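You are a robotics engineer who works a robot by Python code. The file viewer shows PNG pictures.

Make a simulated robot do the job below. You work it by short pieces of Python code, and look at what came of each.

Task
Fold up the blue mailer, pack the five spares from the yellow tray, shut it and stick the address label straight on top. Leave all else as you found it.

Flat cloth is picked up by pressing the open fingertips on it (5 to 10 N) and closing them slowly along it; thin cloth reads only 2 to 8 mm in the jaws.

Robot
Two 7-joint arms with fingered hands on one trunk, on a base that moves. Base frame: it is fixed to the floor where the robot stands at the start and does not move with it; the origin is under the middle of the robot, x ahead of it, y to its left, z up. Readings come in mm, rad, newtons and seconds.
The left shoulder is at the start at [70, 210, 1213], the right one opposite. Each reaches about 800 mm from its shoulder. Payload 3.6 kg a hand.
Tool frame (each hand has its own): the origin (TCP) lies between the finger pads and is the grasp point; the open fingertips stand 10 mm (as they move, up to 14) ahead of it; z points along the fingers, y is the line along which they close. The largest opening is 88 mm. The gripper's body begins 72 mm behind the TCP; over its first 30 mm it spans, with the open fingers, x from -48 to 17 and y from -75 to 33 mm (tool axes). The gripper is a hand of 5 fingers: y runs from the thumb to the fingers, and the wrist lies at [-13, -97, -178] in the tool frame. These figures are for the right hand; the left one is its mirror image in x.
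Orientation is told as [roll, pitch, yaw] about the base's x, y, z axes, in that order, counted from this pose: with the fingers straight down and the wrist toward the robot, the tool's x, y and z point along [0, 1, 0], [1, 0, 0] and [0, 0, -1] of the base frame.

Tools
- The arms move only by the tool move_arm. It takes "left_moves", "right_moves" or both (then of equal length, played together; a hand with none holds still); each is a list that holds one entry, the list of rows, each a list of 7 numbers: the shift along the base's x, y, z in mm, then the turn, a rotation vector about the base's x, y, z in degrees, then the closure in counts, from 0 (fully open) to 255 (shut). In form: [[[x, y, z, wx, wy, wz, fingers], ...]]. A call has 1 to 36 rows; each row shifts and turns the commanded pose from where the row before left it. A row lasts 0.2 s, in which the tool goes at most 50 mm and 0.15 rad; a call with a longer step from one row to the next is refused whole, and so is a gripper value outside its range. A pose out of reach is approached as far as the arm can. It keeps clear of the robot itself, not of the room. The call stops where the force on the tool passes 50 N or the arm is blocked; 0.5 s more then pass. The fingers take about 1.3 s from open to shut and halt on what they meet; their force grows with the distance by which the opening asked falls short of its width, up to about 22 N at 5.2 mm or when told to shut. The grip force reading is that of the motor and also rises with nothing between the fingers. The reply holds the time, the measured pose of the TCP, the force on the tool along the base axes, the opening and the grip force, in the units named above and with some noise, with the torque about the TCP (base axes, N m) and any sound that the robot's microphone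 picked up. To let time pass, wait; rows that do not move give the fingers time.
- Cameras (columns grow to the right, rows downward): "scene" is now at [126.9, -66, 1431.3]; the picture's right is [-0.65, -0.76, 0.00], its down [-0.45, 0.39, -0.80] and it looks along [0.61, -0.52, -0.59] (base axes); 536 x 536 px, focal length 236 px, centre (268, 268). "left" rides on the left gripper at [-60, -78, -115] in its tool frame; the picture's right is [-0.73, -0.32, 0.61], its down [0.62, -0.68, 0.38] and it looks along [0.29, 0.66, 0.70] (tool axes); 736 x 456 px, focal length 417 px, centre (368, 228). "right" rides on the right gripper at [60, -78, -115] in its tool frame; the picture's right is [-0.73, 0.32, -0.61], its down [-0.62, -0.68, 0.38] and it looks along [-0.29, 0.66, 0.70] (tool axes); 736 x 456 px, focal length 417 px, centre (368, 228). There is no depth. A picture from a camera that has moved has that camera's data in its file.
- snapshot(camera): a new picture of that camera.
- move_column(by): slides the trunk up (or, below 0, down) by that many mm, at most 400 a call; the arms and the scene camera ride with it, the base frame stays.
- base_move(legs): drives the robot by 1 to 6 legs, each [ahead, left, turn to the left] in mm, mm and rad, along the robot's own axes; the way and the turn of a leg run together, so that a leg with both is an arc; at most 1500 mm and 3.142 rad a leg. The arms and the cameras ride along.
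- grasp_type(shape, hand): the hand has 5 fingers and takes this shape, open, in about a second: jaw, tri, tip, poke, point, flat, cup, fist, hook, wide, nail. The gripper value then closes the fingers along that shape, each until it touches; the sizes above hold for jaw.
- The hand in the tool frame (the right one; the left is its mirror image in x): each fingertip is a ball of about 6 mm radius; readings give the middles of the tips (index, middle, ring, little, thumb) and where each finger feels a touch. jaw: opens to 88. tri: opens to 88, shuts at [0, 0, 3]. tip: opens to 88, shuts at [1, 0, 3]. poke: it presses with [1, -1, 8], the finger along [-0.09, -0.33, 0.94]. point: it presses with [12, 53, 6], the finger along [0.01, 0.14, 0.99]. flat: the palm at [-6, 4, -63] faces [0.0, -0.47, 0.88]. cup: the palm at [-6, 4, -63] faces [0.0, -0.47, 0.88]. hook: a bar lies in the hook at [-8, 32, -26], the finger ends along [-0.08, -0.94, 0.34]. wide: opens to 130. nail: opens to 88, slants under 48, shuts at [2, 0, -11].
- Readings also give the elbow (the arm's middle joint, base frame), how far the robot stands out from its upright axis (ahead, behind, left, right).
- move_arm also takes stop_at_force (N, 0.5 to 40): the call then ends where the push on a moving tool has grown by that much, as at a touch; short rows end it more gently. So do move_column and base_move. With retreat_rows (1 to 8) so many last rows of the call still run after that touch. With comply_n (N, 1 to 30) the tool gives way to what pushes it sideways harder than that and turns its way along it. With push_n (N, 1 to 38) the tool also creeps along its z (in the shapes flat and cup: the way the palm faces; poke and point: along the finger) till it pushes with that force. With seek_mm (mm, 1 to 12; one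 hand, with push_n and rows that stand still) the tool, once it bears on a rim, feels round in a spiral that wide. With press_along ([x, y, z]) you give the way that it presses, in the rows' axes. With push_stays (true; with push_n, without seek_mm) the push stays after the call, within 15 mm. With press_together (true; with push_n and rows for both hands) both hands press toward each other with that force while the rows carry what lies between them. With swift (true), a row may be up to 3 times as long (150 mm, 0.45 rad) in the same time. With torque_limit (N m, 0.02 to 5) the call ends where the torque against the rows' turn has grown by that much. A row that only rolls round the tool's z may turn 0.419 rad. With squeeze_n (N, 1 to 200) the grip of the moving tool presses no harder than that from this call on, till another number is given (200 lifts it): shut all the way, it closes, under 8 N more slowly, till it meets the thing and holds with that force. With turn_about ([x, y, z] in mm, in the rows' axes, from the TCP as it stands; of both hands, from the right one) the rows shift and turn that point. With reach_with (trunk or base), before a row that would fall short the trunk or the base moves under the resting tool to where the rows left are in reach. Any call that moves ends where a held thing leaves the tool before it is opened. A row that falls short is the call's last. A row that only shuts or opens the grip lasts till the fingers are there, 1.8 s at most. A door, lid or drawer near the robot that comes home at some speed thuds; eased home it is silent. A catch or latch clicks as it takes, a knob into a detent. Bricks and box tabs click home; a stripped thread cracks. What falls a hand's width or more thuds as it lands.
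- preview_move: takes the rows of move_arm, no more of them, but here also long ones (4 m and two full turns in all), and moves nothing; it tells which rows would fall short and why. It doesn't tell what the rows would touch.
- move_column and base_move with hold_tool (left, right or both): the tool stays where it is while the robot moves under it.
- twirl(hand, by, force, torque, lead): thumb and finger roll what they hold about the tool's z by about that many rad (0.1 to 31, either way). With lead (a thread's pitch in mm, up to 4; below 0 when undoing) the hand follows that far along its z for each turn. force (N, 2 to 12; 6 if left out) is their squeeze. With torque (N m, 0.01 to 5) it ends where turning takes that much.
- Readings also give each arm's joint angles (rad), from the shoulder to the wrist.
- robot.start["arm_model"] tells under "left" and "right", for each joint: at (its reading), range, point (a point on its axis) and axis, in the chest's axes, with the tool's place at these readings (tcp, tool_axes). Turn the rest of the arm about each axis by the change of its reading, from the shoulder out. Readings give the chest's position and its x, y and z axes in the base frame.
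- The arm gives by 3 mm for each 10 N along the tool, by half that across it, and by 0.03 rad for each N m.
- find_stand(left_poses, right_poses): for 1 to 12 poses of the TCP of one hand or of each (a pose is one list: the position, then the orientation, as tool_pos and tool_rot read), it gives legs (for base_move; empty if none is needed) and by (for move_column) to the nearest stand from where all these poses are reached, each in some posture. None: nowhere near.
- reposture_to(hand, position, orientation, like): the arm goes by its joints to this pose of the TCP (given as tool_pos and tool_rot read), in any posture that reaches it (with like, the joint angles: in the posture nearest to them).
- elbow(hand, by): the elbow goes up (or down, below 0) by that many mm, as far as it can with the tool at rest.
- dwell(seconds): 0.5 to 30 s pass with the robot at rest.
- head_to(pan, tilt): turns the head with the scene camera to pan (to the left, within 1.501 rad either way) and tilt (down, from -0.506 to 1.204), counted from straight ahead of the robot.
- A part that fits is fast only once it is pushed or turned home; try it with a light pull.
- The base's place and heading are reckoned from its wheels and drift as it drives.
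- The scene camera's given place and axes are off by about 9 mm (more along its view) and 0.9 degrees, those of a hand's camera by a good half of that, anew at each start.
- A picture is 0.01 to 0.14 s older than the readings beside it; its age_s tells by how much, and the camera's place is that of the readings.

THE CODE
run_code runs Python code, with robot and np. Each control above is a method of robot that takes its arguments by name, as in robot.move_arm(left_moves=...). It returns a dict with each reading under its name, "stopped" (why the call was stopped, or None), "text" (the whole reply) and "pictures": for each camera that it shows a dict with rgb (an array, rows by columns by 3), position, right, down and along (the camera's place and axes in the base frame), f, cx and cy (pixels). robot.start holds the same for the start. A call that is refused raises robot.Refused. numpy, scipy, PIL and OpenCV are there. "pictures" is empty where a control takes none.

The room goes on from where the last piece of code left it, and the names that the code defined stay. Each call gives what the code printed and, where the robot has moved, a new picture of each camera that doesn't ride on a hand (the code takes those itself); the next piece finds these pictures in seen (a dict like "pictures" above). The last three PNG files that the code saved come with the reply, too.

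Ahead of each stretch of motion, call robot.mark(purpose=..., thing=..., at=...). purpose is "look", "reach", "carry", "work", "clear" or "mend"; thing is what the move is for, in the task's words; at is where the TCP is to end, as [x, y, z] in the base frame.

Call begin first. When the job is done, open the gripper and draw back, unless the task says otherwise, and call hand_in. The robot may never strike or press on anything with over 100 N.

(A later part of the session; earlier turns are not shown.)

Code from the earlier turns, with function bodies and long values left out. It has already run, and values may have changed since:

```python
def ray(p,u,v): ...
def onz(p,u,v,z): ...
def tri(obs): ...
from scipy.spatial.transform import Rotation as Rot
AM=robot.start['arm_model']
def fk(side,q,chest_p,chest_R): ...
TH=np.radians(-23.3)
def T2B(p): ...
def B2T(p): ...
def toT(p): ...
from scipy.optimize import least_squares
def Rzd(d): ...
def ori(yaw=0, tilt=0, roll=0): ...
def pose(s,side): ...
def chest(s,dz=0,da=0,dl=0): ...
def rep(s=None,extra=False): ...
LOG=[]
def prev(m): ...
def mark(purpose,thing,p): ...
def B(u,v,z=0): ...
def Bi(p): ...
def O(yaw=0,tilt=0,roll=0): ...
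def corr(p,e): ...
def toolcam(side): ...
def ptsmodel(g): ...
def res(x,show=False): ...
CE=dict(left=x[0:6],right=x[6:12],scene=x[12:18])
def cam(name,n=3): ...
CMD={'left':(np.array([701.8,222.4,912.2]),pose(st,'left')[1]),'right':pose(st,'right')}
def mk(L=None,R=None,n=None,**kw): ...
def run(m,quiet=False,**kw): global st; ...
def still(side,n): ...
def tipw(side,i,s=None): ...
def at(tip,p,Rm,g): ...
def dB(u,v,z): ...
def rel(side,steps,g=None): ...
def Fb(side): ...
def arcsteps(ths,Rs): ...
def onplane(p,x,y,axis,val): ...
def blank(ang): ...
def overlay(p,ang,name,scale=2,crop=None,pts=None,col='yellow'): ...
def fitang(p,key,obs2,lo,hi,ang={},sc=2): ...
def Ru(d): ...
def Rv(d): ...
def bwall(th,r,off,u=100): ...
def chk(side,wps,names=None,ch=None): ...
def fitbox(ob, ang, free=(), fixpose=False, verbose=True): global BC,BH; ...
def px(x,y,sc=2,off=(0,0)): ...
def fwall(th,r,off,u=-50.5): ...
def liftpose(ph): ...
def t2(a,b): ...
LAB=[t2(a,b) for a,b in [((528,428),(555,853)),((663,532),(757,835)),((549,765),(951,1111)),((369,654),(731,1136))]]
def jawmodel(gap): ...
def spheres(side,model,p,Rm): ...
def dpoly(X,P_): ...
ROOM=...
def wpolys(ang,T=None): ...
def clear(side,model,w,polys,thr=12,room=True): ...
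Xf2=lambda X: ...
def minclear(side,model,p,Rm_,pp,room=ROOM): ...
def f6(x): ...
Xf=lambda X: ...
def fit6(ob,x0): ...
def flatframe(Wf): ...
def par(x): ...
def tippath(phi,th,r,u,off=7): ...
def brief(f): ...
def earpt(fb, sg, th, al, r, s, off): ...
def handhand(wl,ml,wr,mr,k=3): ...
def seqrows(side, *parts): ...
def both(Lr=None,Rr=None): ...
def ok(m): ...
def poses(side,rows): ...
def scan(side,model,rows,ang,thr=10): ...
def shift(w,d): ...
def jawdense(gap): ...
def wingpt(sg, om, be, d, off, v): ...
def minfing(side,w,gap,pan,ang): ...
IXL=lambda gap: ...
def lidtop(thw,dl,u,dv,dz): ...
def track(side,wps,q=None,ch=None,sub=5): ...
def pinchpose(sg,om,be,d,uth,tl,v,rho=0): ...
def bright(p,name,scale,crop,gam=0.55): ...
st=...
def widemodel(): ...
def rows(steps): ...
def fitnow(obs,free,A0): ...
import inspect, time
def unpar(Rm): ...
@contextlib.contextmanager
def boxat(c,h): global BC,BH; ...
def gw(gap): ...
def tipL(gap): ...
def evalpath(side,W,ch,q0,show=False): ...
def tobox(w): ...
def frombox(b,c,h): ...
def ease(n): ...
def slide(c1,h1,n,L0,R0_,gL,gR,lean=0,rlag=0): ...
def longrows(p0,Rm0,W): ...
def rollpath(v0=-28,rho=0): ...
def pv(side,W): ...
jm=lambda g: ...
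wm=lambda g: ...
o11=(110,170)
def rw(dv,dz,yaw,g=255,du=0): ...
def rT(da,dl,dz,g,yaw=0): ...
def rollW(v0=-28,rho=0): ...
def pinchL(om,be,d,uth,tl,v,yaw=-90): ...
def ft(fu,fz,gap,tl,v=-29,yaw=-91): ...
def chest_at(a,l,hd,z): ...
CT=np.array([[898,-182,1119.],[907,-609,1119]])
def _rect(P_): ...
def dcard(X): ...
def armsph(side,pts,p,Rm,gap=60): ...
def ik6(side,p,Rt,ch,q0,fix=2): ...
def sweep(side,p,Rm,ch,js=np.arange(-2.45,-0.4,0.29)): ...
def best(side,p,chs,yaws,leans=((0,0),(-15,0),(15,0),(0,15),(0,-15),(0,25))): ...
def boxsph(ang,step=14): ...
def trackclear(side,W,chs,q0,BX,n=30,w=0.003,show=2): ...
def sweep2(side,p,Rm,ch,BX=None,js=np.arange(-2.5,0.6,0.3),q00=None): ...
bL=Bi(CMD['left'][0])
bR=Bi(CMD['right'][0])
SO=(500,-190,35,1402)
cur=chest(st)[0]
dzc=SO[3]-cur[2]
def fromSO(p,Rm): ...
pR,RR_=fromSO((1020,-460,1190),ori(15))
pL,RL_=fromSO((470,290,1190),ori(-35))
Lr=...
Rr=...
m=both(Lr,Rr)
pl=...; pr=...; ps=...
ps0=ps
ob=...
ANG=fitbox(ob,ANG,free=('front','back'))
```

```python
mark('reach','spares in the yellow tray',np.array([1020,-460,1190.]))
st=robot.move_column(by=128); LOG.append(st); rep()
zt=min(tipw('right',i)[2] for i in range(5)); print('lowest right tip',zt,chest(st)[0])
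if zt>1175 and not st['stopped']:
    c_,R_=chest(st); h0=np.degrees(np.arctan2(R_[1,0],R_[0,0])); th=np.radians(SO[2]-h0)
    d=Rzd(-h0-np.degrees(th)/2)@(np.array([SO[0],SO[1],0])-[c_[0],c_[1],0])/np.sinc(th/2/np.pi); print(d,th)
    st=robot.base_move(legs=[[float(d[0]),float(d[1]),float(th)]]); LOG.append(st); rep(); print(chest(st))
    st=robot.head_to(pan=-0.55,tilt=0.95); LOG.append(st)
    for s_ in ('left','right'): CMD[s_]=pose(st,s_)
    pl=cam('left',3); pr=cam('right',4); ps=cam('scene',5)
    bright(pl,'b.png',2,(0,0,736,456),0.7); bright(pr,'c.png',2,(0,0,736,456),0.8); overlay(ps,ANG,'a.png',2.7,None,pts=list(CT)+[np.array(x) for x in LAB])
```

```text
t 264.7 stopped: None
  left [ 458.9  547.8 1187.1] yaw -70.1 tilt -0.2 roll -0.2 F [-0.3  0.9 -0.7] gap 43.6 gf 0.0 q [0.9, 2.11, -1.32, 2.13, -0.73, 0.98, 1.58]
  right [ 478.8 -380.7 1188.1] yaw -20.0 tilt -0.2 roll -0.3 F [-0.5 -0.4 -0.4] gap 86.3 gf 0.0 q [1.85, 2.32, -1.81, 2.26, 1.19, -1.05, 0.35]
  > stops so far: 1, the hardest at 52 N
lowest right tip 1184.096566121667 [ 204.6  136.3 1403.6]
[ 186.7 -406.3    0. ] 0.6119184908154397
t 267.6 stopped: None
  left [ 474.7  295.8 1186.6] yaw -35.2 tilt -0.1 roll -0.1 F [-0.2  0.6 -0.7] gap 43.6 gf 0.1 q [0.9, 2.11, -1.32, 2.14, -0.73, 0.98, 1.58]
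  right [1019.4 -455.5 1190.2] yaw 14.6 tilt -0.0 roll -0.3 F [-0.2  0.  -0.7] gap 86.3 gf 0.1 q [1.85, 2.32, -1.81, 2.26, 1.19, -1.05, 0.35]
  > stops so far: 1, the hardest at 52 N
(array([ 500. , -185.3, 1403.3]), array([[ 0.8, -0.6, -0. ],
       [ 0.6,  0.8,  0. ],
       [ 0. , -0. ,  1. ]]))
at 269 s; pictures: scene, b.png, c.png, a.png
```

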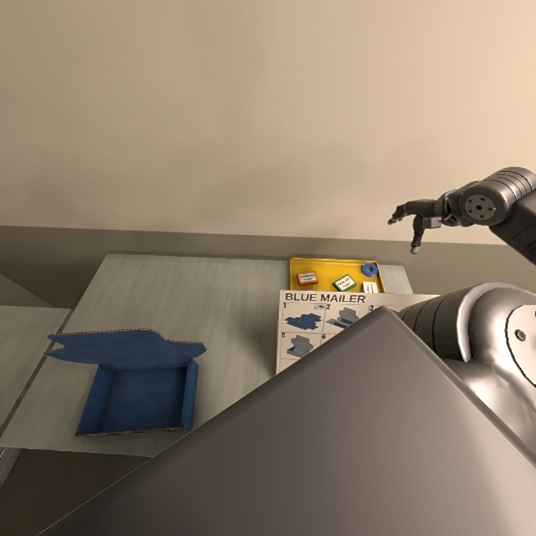

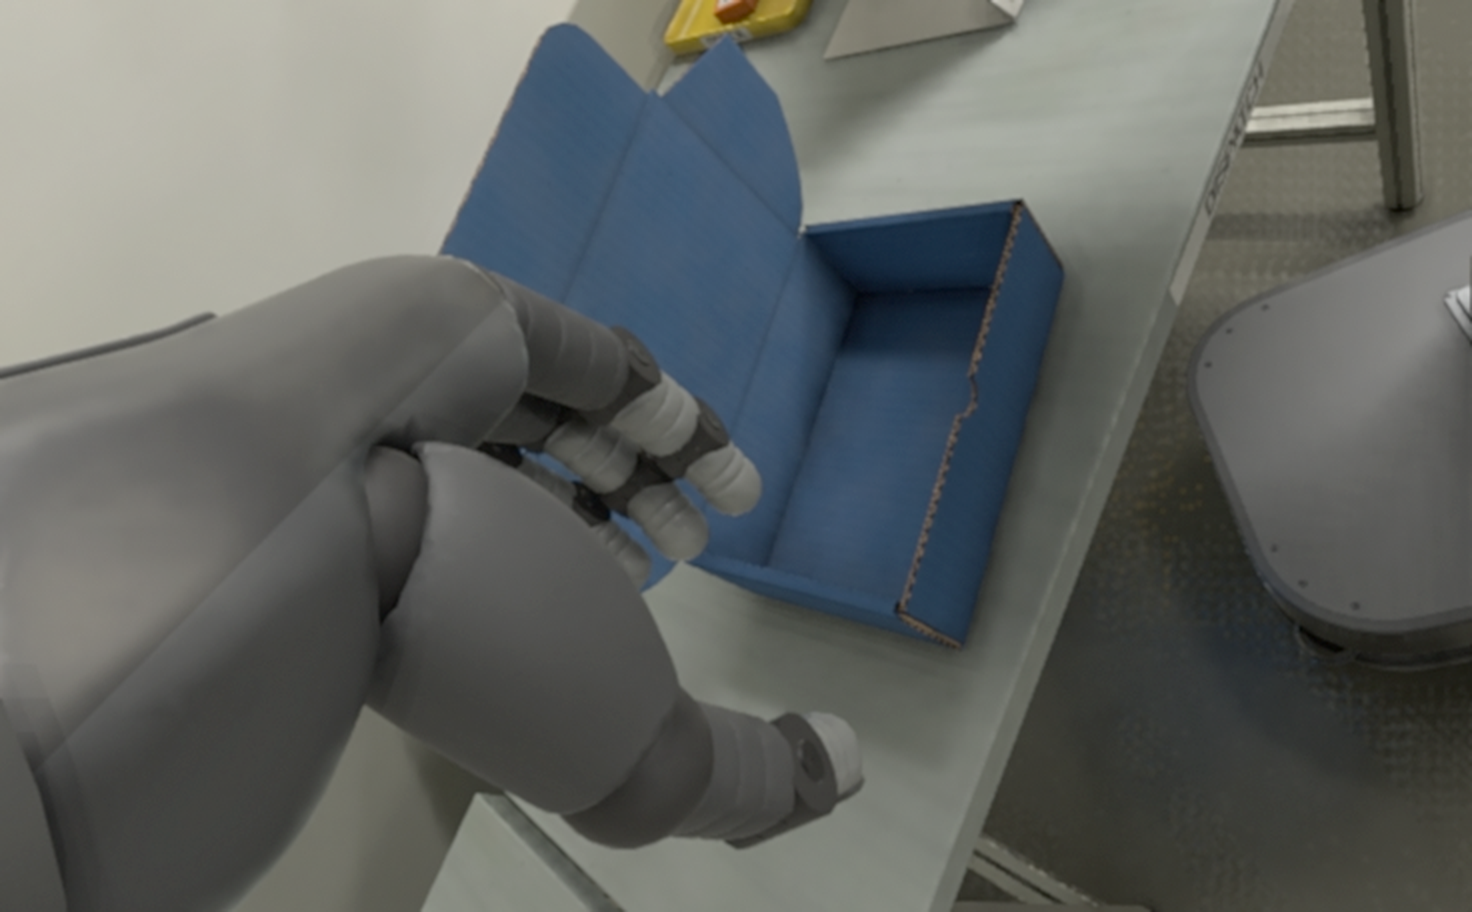

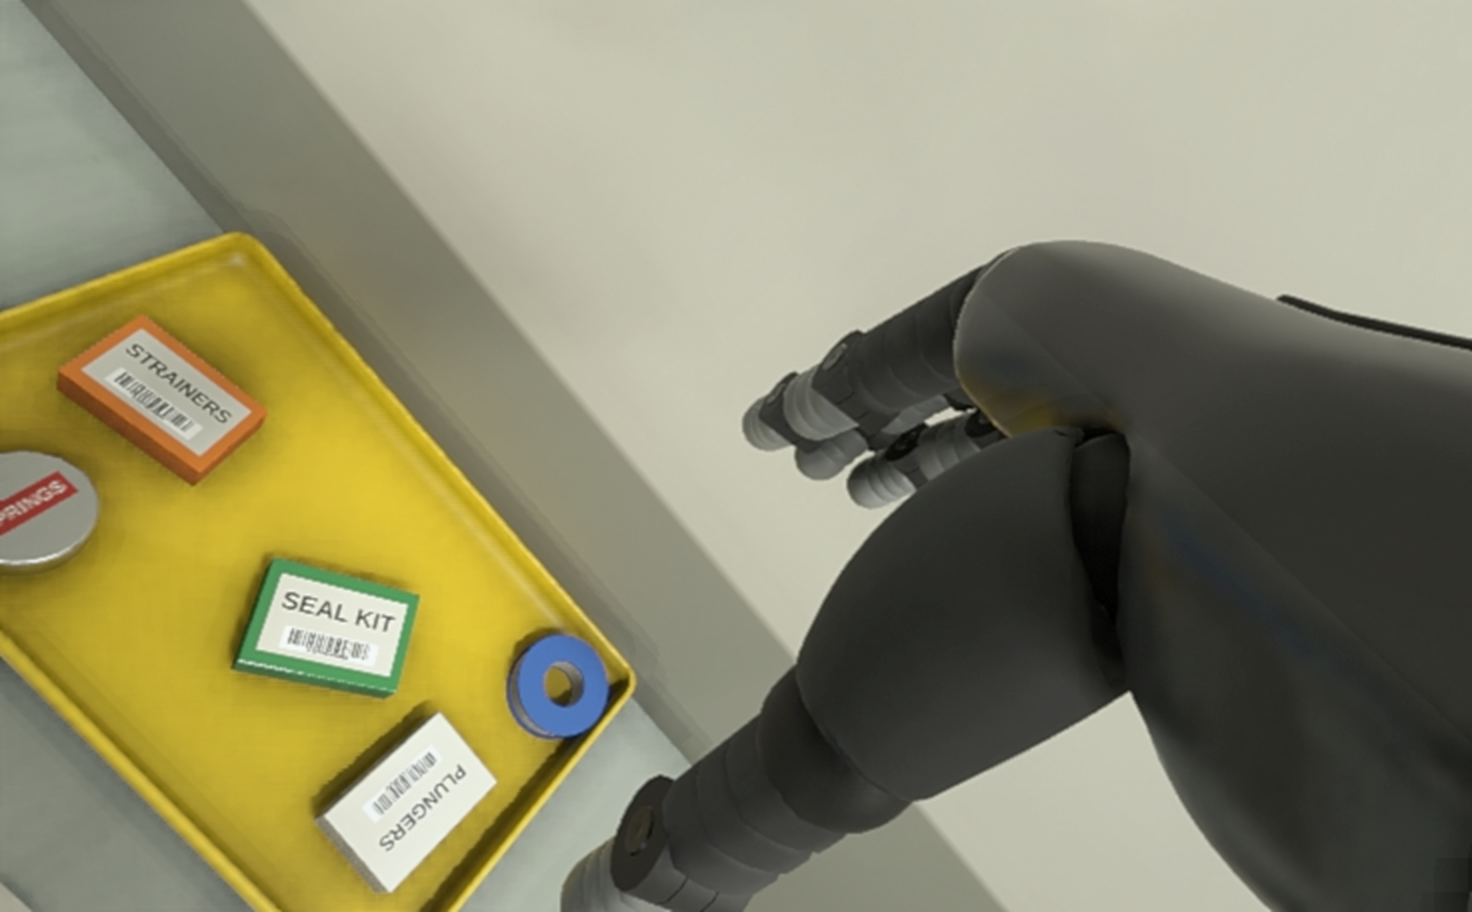

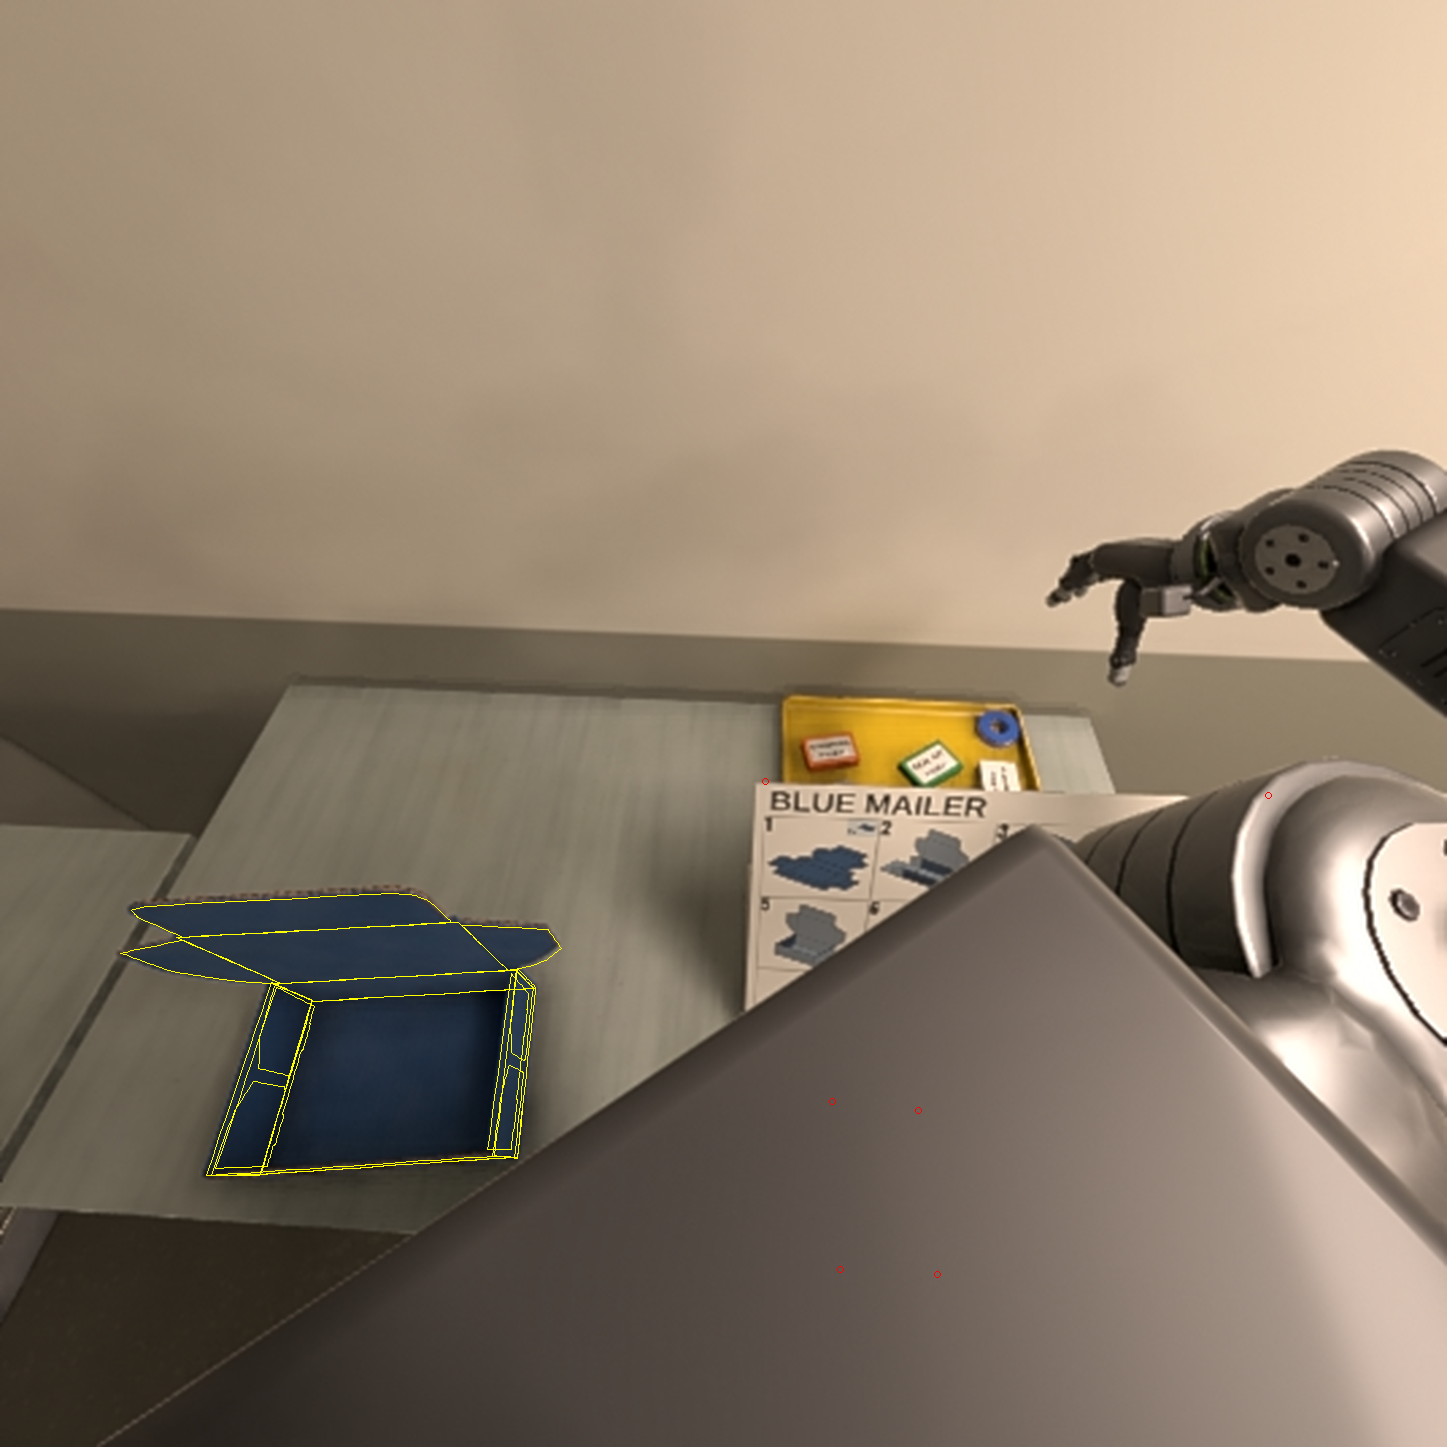

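```python
ps1=ps; pr1=pr; pl1=pl
bright(ps,'a.png',12,(275,250,395,305),0.9)
bright(pr,'b.png',6,(0,140,220,360),0.9)
bright(pr,'c.png',6,(130,290,340,456),0.9)
```

```text
at 269 s; pictures: a.png, b.png, c.png
```

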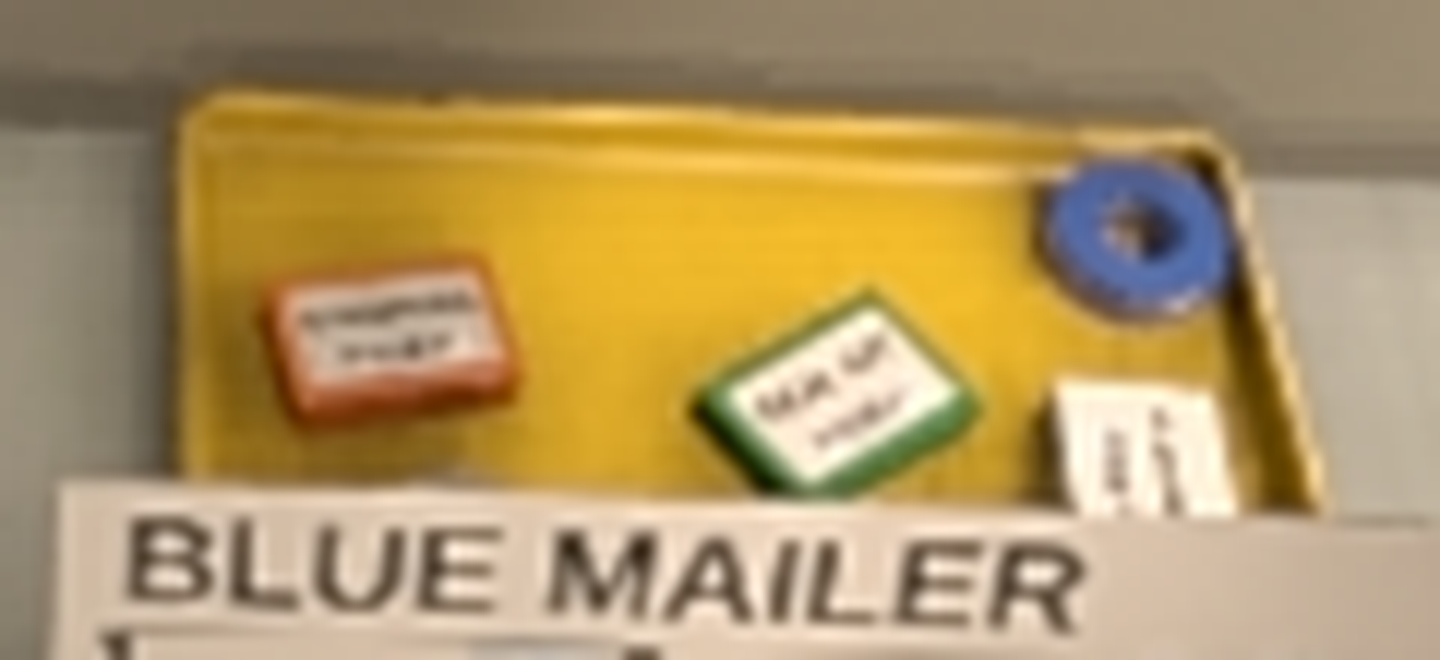

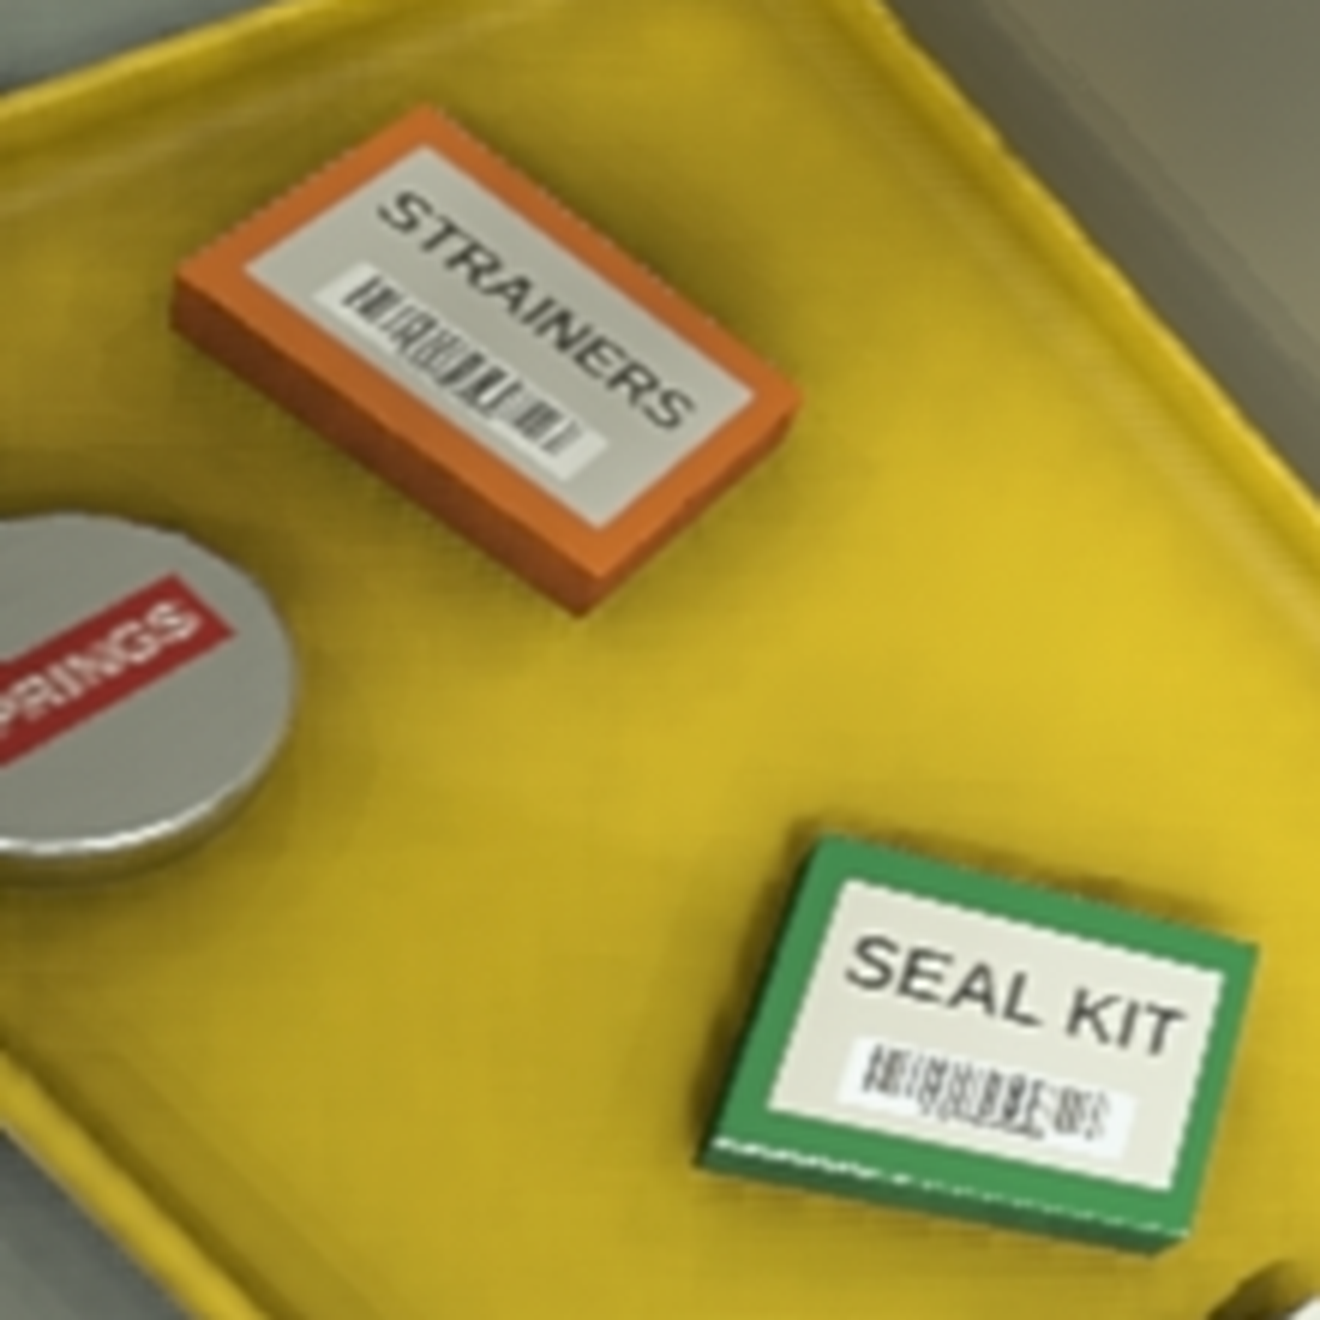

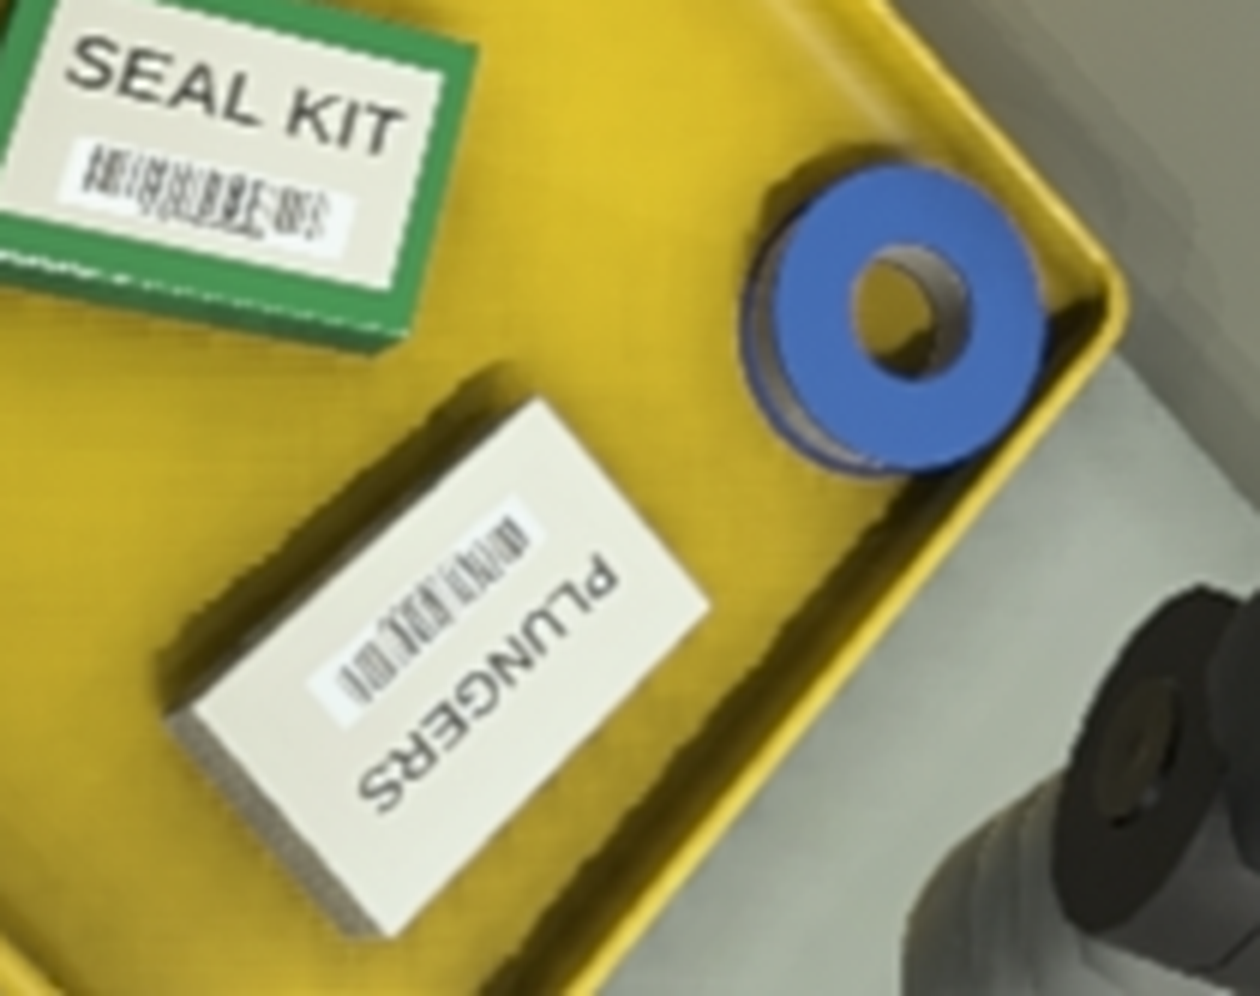

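```python
S_=lambda x,y:(ps,)+px(x,y,12,(275,250)); Rb=lambda x,y:(pr,)+px(x,y,6,(0,140)); Rc=lambda x,y:(pr,)+px(x,y,6,(130,290)); R2=lambda x,y:(pr,x/2,y/2)
T_={'or TL':[S_(266,277),Rb(428,104)],'or TR':[S_(484,252),Rb(803,396)],'or BR':[S_(520,368),Rb(598,576)],'or BL':[S_(302,400),Rb(176,272)],
 'gr TL':[S_(700,396),Rb(826,834)],'gr TR':[S_(870,287),Rb(1258,945)],'gr BR':[S_(980,400),Rb(1190,1232)],
 'wh 1':[S_(1059,382),Rc(540,396)],'wh 2':[S_(1216,387),Rc(712,605)],'tape':[S_(1142,228),Rc(912,313)],
 'tray TL':[S_(196,100),R2(238,236)],'tray TR':[S_(1222,140),R2(634,681)],
 'card TL':[S_(60,483),(ps0,)+px(1220,180,5,o11)]}
for k,v in T_.items():
    X,res=tri(v); print(k,np.round(X,1),res)
# heights from vertical edges in the hand camera (tray floor about 862.5)
def vedge(top,bot,zf=862.5):
    b=onz(bot[0],bot[1],bot[2],zf); o,d=ray(*top); t=((b-o)[:2]@d[:2])/(d[:2]@d[:2]); return np.round(b,1),round(float((o+d*t)[2]-zf),1)
print('or',vedge(Rb(598,576),Rb(581,619)),vedge(Rb(176,272),Rb(170,326)),'gr',vedge(Rb(1190,1232),Rb(1152,1257)),vedge(Rb(712,1138),Rb(694,1166)),'wh',vedge(Rc(193,708),Rc(166,719)),vedge(Rc(391,939),Rc(354,938)))
print(pr['position'],ps['position'])
```

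```text
or TL [1107.4 -242.8  884. ] [array([0.1, 0.2]), array([ 0.4, -0.7])]
or TR [1121.5 -309.7  882.7] [array([0.1, 0.1]), array([ 0.3, -0.5])]
or BR [1079.9 -318.2  881.4] [array([0.2, 0.3]), array([ 0.6, -1.3])]
or BL [1063.7 -252.3  884.7] [array([0.1, 0.2]), array([ 0.4, -0.7])]
gr TL [1078.1 -370.9  877.3] [array([-0.2, -0.3]), array([-0.5,  1.3])]
gr TR [1117.4 -426.6  880.1] [array([-0. , -0.1]), array([-0.1,  0.2])]
gr BR [1079.3 -454.7  877.7] [array([0.1, 0.1]), array([ 0.1, -0.4])]
wh 1 [1085.3 -477.1  881.4] [array([-0.1, -0.1]), array([-0.1,  0.7])]
wh 2 [1080.8 -519.9  888.8] [array([-0., -0.]), array([-0. ,  0.2])]
tape [1144.4 -514.2  879.8] [array([-0., -0.]), array([-0. ,  0.2])]
tray TL [1173.2 -222.2  883.9] [array([0.1, 0.5]), array([ 1. , -1.4])]
tray TR [1171.8 -540.5  890.6] [array([-0., -0.]), array([-0. ,  0.2])]
card TL [ 888.7 -174.6 1127.5] [array([0.5, 0.6]), array([-0.5, -0.4])]
or (array([1079.1, -319.1,  862.5]), 18.4) (array([1064.3, -251.1,  862.5]), 18.1) gr (array([1077.2, -455. ,  862.5]), 19.8) (array([1038.2, -398.2,  862.5]), 17.7) wh (array([1021.2, -474.4,  862.5]), 15.3) (array([1019.2, -518.5,  862.5]), 17.5)
[ 931.5 -418.3 1301.1] [ 616.7 -157.6 1593.7]
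at 269 s; pictures: none, as the robot has not moved
```

```python
def rect(pts,z):
    P_=np.array([onz(*p,z) for p in pts]); c=P_.mean(0); e1=(P_[1]-P_[0]+P_[2]-P_[3])/2; e2=(P_[0]-P_[3]+P_[1]-P_[2])/2
    return np.round(c,1),round(np.linalg.norm(e1),1),round(np.linalg.norm(e2),1),round(np.degrees(np.arctan2(e1[1],e1[0]))+90,1),round(np.degrees(np.arctan2(e2[1],e2[0])),1)
print('orange',rect([Rb(428,104),Rb(803,396),Rb(598,576),Rb(176,272)],881))
print('green',rect([Rb(826,834),Rb(1258,945),Rb(1190,1232),Rb(712,1138)],881))
print('white',rect([Rc(193,708),Rc(540,396),Rc(712,605),Rc(391,939)],881))
def circ(pts,z):
    P_=np.array([onz(*p,z)[:2] for p in pts]); s=least_squares(lambda x:np.linalg.norm(P_-x[:2],axis=1)-x[2],np.r_[P_.mean(0),25]); return np.round(s.x,1),np.round(s.fun,1)
print('tin',circ([Rb(0,520),Rb(80,511),Rb(190,535),Rb(275,610),Rb(297,690),Rb(255,780),Rb(170,832),Rb(60,853)],881))
print('tape',circ([Rc(776,310),Rc(810,208),Rc(900,163),Rc(1000,200),Rc(1048,320),Rc(1010,425),Rc(920,471),Rc(820,425)],878),circ([Rc(852,305),Rc(905,243),Rc(974,315),Rc(918,381)],878))
print('rim',[np.round(onz(*R2(x,y),888)) for x,y in [(0,314),(230,234),(262,243),(630,668),(635,690),(462,908),(250,910),(0,655)]])
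# solver prediction test on the last move
def predict(side,q,chs,P,w=0.0,W=None):
    rg=np.array(AM[side]['range']); q=np.array(q,float); out=[]; W=np.ones(7) if W is None else np.array(W,float)
    for p,Rt,*_ in P:
        for it in range(12):
            t,Rm,pts,ax=fk(side,q,*chs); e=np.r_[(p-t)/200,Rot.from_matrix(Rt@Rm.T).as_rotvec()]
            J=np.vstack([np.cross(ax,t-pts).T/200,ax.T]); Jp=(J*W).T@np.linalg.inv((J*W)@J.T+1e-3*np.eye(6))
            mid=rg.mean(1); half=(rg[:,1]-rg[:,0])/2; g=-w*((q-mid)/half)**5*4*(it<8)
            dq=Jp@e+(np.eye(7)-Jp@J)@g; n=np.abs(dq).max(); q=np.clip(q+dq*min(1,0.15/max(n,1e-9)),rg[:,0],rg[:,1])
        t,Rm,pts,ax=fk(side,q,*chs); out.append((q.copy(),pts,np.linalg.norm(p-t)))
    return out
s258=[s for s in LOG if abs(s['time_s']-258.0)<0.05][0]; s262=[s for s in LOG if abs(s['time_s']-262.7)<0.05][0]
keep=dict(CMD); CMD['right']=pose(s258,'right'); CMD['left']=pose(s258,'left'); PR_=poses('right',m['right_moves'][0]); PL_=poses('left',m['left_moves'][0]); CMD.update(keep)
for w in (0,0.003,0.01,0.03):
    o=predict('right',s258['right_joint angles'],chest(s258),PR_,w)[-1]; o2=predict('left',s258['left_joint angles'],chest(s258),PL_,w)[-1]
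    print(w,np.round(o[0],2),np.round(o[1][3]),np.round(o2[0],2),np.round(o2[1][3]))
print('real',np.round(s262['right_joint angles'],2),B2T(s262['right_elbow']),np.round(s262['left_joint angles'],2),B2T(s262['left_elbow']))
```

```text
orange (array([1093.2, -280.4,  881. ]), np.float64(69.1), np.float64(44.3), np.float64(11.9), np.float64(12.2))
green (array([1077.7, -412.3,  881. ]), np.float64(69.1), np.float64(48.4), np.float64(35.0), np.float64(34.7))
white (array([1052.3, -497.6,  881. ]), np.float64(65.2), np.float64(44.9), np.float64(87.2), np.float64(87.3))
tin (array([1019.7, -296.8,   24.5]), array([-0.1,  0.2,  0.2, -0.4, -0.1,  0.3,  0. , -0.2]))
tape (array([1146.3, -515. ,   27.6]), array([-0.1,  0.2, -0.2,  0.2, -0.1, -0.2,  0.3, -0.1])) (array([1146. , -514.5,   12.4]), array([-0.1,  0.1, -0. ,  0.1]))
rim [array([1060., -222.,  888.]), array([1166., -223.,  888.]), array([1177., -233.,  888.]), array([1177., -534.,  888.]), array([1170., -545.,  888.]), array([1033., -546.,  888.]), array([ 979., -479.,  888.]), array([ 980., -344.,  888.])]
0 [ 1.5  2.3 -1.7  2.2  1.2 -0.8  0.4] [  97. -322. 1280.] [ 0.9  2.1 -1.3  2.1 -0.7  1.   1.6] [ 177.  625. 1371.]
0.003 [ 1.5  2.3 -1.7  2.2  1.3 -0.8  0.4] [  98. -323. 1289.] [ 0.9  2.1 -1.3  2.1 -0.7  1.   1.6] [ 174.  626. 1365.]
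0.01 [ 1.4  2.3 -1.6  2.2  1.3 -0.7  0.5] [ 102. -323. 1308.] [ 0.9  2.1 -1.3  2.1 -0.7  1.   1.6] [ 171.  626. 1359.]
0.03 [ 1.2  2.3 -1.5  2.2  1.3 -0.6  0.5] [ 114. -323. 1347.] [ 0.9  2.1 -1.3  2.1 -0.7  1.   1.6] [ 176.  625. 1369.]
real [ 1.9  2.3 -1.8  2.3  1.2 -1.1  0.3] [  99.2 -318.3 1216.8] [ 0.9  2.1 -1.3  2.1 -0.7  1.   1.6] [ 176.7  622.  1364.5]
at 269 s; pictures: none, as the robot has not moved
```

```python
CARD=[np.array([[742,-176,860.],[750,-612,860],[899,-612,1128],[889,-174,1128]]),np.array([[931,-176,860.],[939,-612,860],[907,-612,1128],[898,-174,1128]])]; CR=[_rect(c) for c in CARD]
ROOM['card']=CARD[0]; ROOM['cardfoot']=CARD[1]
def gj(gap): return float(np.clip(255*(1-gap/88),0,255))
def report(side,rr,q0=None,w=0.0,show=2,BXl=None,start=None):
    chs=chest(st); keep=CMD[side]
    if start is not None: CMD[side]=start
    P=poses(side,rr); CMD[side]=keep
    o=predict(side,st[side+'_joint angles'] if q0 is None else q0,chs,P,w); rg=np.array(AM[side]['range']); BXl=boxsph(ANG) if BXl is None else BXl; mins=[]
    for i,((q,pts,e),(p,Rm,g)) in enumerate(zip(o,P)):
        X,r=armsph(side,pts,p,Rm,88*(1-g/255)); db=(np.linalg.norm(X[:,None]-BXl[None],axis=2).min(1)-r); dc=dcard(X)-r; mg=np.minimum(q-rg[:,0],rg[:,1]-q)
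        mins.append((dc.min(),db[:13].min(),db[13:].min(),(1186-X[:,0]-r).min()))
        if show and (i%show==show-1 or i==len(P)-1): print(i,np.round(p),np.round(q,1),'e%.0f m%.2f'%(e,mg.min()),'elb',np.round(pts[3]),'card %d(%d) lid-arm %d hand %d(%d) wall %d'%(dc.min(),dc.argmin(),db[:13].min(),db[13:].min(),db[13:].argmin(),mins[-1][3]))
    print('min card, box-arm, box-hand, wall',np.round(np.min(mins,0))); return o[-1][0],P[-1][:2]
def grasp_pose(c,yaw,z=875.5,xoff=-3,yoff=0,Rm=None):
    Rm=ori(yaw) if Rm is None else Rm; return np.array([c[0],c[1],z])-Rm@np.array([xoff,yoff,0.]),Rm
g1=grasp_pose((1093.2,-280.4),14)
Rr=seqrows('right',([(np.array([1075,-340,1080.]),ori(14),30),(g1[0]+[0,0,60],g1[1],gj(68)),(g1[0],g1[1],gj(68))],dict(vmax=38)))
for w in (0,0.01): report('right',Rr,w=w)
o=sweep2('right',g1[0],g1[1],chest(st)); print([(round(x[0][2],1),np.round(x[3]).tolist(),round(x[1])) for x in o])
ok(both(None,Rr))
```

```text
1 [1047. -408. 1154.] [ 1.9  2.1 -2.   2.2  1.  -1.   0.6] e0 m0.28 elb [ 722. -619. 1345.] card 94(25) lid-arm 416 hand 439(23) wall 73
3 [1070. -355. 1101.] [ 2.   1.9 -2.3  2.2  0.7 -0.9  0.9] e0 m0.24 elb [ 790. -602. 1353.] card 98(36) lid-arm 416 hand 384(23) wall 51
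5 [1083. -313. 1038.] [ 1.9  1.5 -2.6  2.   0.4 -0.7  1.5] e0 m0.00 elb [ 876. -555. 1388.] card 77(36) lid-arm 389 hand 337(23) wall 39
7 [1092. -281.  963.] [ 1.6  1.2 -2.5  1.8  0.2 -0.7  2. ] e0 m0.05 elb [ 940. -477. 1378.] card 54(11) lid-arm 345 hand 305(23) wall 32
9 [1092. -277.  894.] [ 1.3  1.  -2.4  1.6 -0.  -0.6  2.3] e0 m0.16 elb [ 952. -437. 1332.] card 47(11) lid-arm 333 hand 302(23) wall 32
10 [1092. -277.  876.] [ 1.2  1.  -2.4  1.5 -0.1 -0.6  2.3] e0 m0.19 elb [ 952. -428. 1318.] card 45(11) lid-arm 333 hand 302(23) wall 32
min card, box-arm, box-hand, wall [ 45. 333. 303.  32.]
1 [1047. -408. 1154.] [ 1.8  2.1 -2.   2.2  1.  -0.9  0.6] e0 m0.28 elb [ 726. -622. 1362.] card 94(25) lid-arm 416 hand 439(23) wall 73
3 [1070. -355. 1101.] [ 1.7  1.9 -2.2  2.2  0.7 -0.8  1. ] e0 m0.36 elb [ 801. -601. 1377.] card 98(36) lid-arm 416 hand 384(23) wall 51
5 [1083. -313. 1038.] [ 1.6  1.6 -2.2  2.   0.4 -0.7  1.5] e0 m0.34 elb [ 874. -556. 1386.] card 77(36) lid-arm 389 hand 337(23) wall 39
7 [1092. -281.  963.] [ 1.3  1.3 -2.1  1.8  0.2 -0.7  1.8] e0 m0.44 elb [ 922. -500. 1355.] card 54(10) lid-arm 345 hand 305(23) wall 32
9 [1092. -277.  894.] [ 1.   1.1 -2.   1.6  0.1 -0.6  2. ] e0 m0.59 elb [ 929. -469. 1308.] card 39(8) lid-arm 333 hand 302(23) wall 32
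10 [1092. -277.  876.] [ 0.9  1.1 -1.9  1.5  0.  -0.6  2. ] e0 m0.66 elb [ 926. -463. 1293.] card 35(7) lid-arm 333 hand 302(23) wall 32
min card, box-arm, box-hand, wall [ 36. 333. 303.  32.]
[(np.float64(-2.5), [959.0, -415.0, 1324.0], 45), (np.float64(-2.2), [942.0, -444.0, 1308.0], 43), (np.float64(-1.9), [926.0, -464.0, 1292.0], 36), (np.float64(-1.6), [909.0, -478.0, 1277.0], 25), (np.float64(-1.3), [891.0, -488.0, 1260.0], 14), (np.float64(-1.0), [871.0, -496.0, 1241.0], -4), (np.float64(-0.7), [845.0, -499.0, 1217.0], -26), (np.float64(-0.4), [812.0, -492.0, 1186.0], -42), (np.float64(-0.1), [771.0, -466.0, 1149.0], -45), (np.float64(0.2), [733.0, -413.0, 1115.0], -44), (np.float64(0.5), [714.0, -341.0, 1098.0], -40)]
11 rows: every row is in reach
at 269 s; pictures: scene
```

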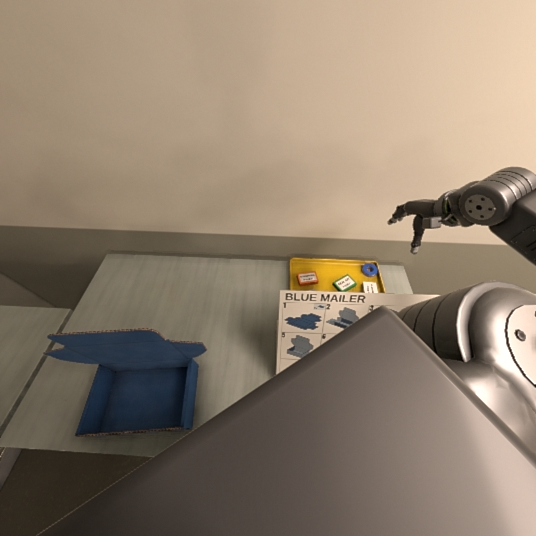

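```python
def armnow(side='right',gap=60):
    q=np.array(st[side+'_joint angles']); t,Rm,pts,ax=fk(side,q,*chest(st)); p,Rm=pose(st,side); X,r=armsph(side,pts,p,Rm,gap); dc=dcard(X)-r
    BXl=boxsph(ANG); db=(np.linalg.norm(X[:,None]-BXl[None],axis=2).min(1)-r)
    print('now: elbow',np.round(B2T(st[side+'_elbow'])),'card %d(%d) box %d(%d)'%(dc.min(),dc.argmin(),db.min(),db.argmin()))
def outline(c,L_,W_,yaw,z=881):
    Rz=Rzd(yaw); return [np.array([c[0],c[1],z])+Rz@np.array([sa*W_/2,sl*L_/2,0]) for sa,sl in ((1,1),(1,-1),(-1,-1),(-1,1))]
Rr=seqrows('right',([(np.array([1075,-340,1080.]),ori(14),30),(g1[0]+[0,0,55],g1[1],gj(68))],dict(vmax=38)))
m=both(None,Rr)
if ok(m):
    mark('reach','strainers (spare)',g1[0])
    run(m); armnow()
    pr=cam('right',3); overlay(pr,None,'c.png',2,pts=outline((1093.2,-280.4),69.1,44.3,12)+[np.array([1019.7,-296.8,881])])
    Rr=seqrows('right',([(g1[0],g1[1],gj(68))],dict(n=3))); report('right',Rr,w=0.005)
```

```text
10 rows: every row is in reach
  cmd-meas right [ 0.9 -2.1 -0.6]
t 271.5 stopped: None
  left [ 478.1  293.9 1187.6] yaw -35.2 tilt -0.2 roll -0.2 F [ 1.2 -0.2 -0.7] gap 43.6 gf 0.1 q [0.9, 2.12, -1.31, 2.14, -0.73, 0.99, 1.59]
  right [1091.6 -275.4  931.1] yaw 14.1 tilt -0.0 roll 0.0 F [-0.5 -0.2 -0.1] gap 70.9 gf 0.1 q [1.2, 1.21, -2.14, 1.73, 0.13, -0.67, 1.93]
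  > right joints allow a turn about the tool's z of: [2.269, -2.967]
  > stops so far: 1, the hardest at 52 N
now: elbow [ 933. -485. 1338.] card 45(10) box 300(36)
1 [1092. -277.  894.] [ 1.   1.1 -2.   1.6  0.1 -0.6  2. ] e0 m0.52 elb [ 932. -467. 1311.] card 41(8) lid-arm 333 hand 302(23) wall 32
2 [1092. -277.  876.] [ 1.   1.1 -2.   1.5  0.  -0.6  2. ] e0 m0.57 elb [ 931. -459. 1297.] card 37(8) lid-arm 333 hand 302(23) wall 32
min card, box-arm, box-hand, wall [ 38. 333. 303.  32.]
at 272 s; pictures: scene, c.png
```

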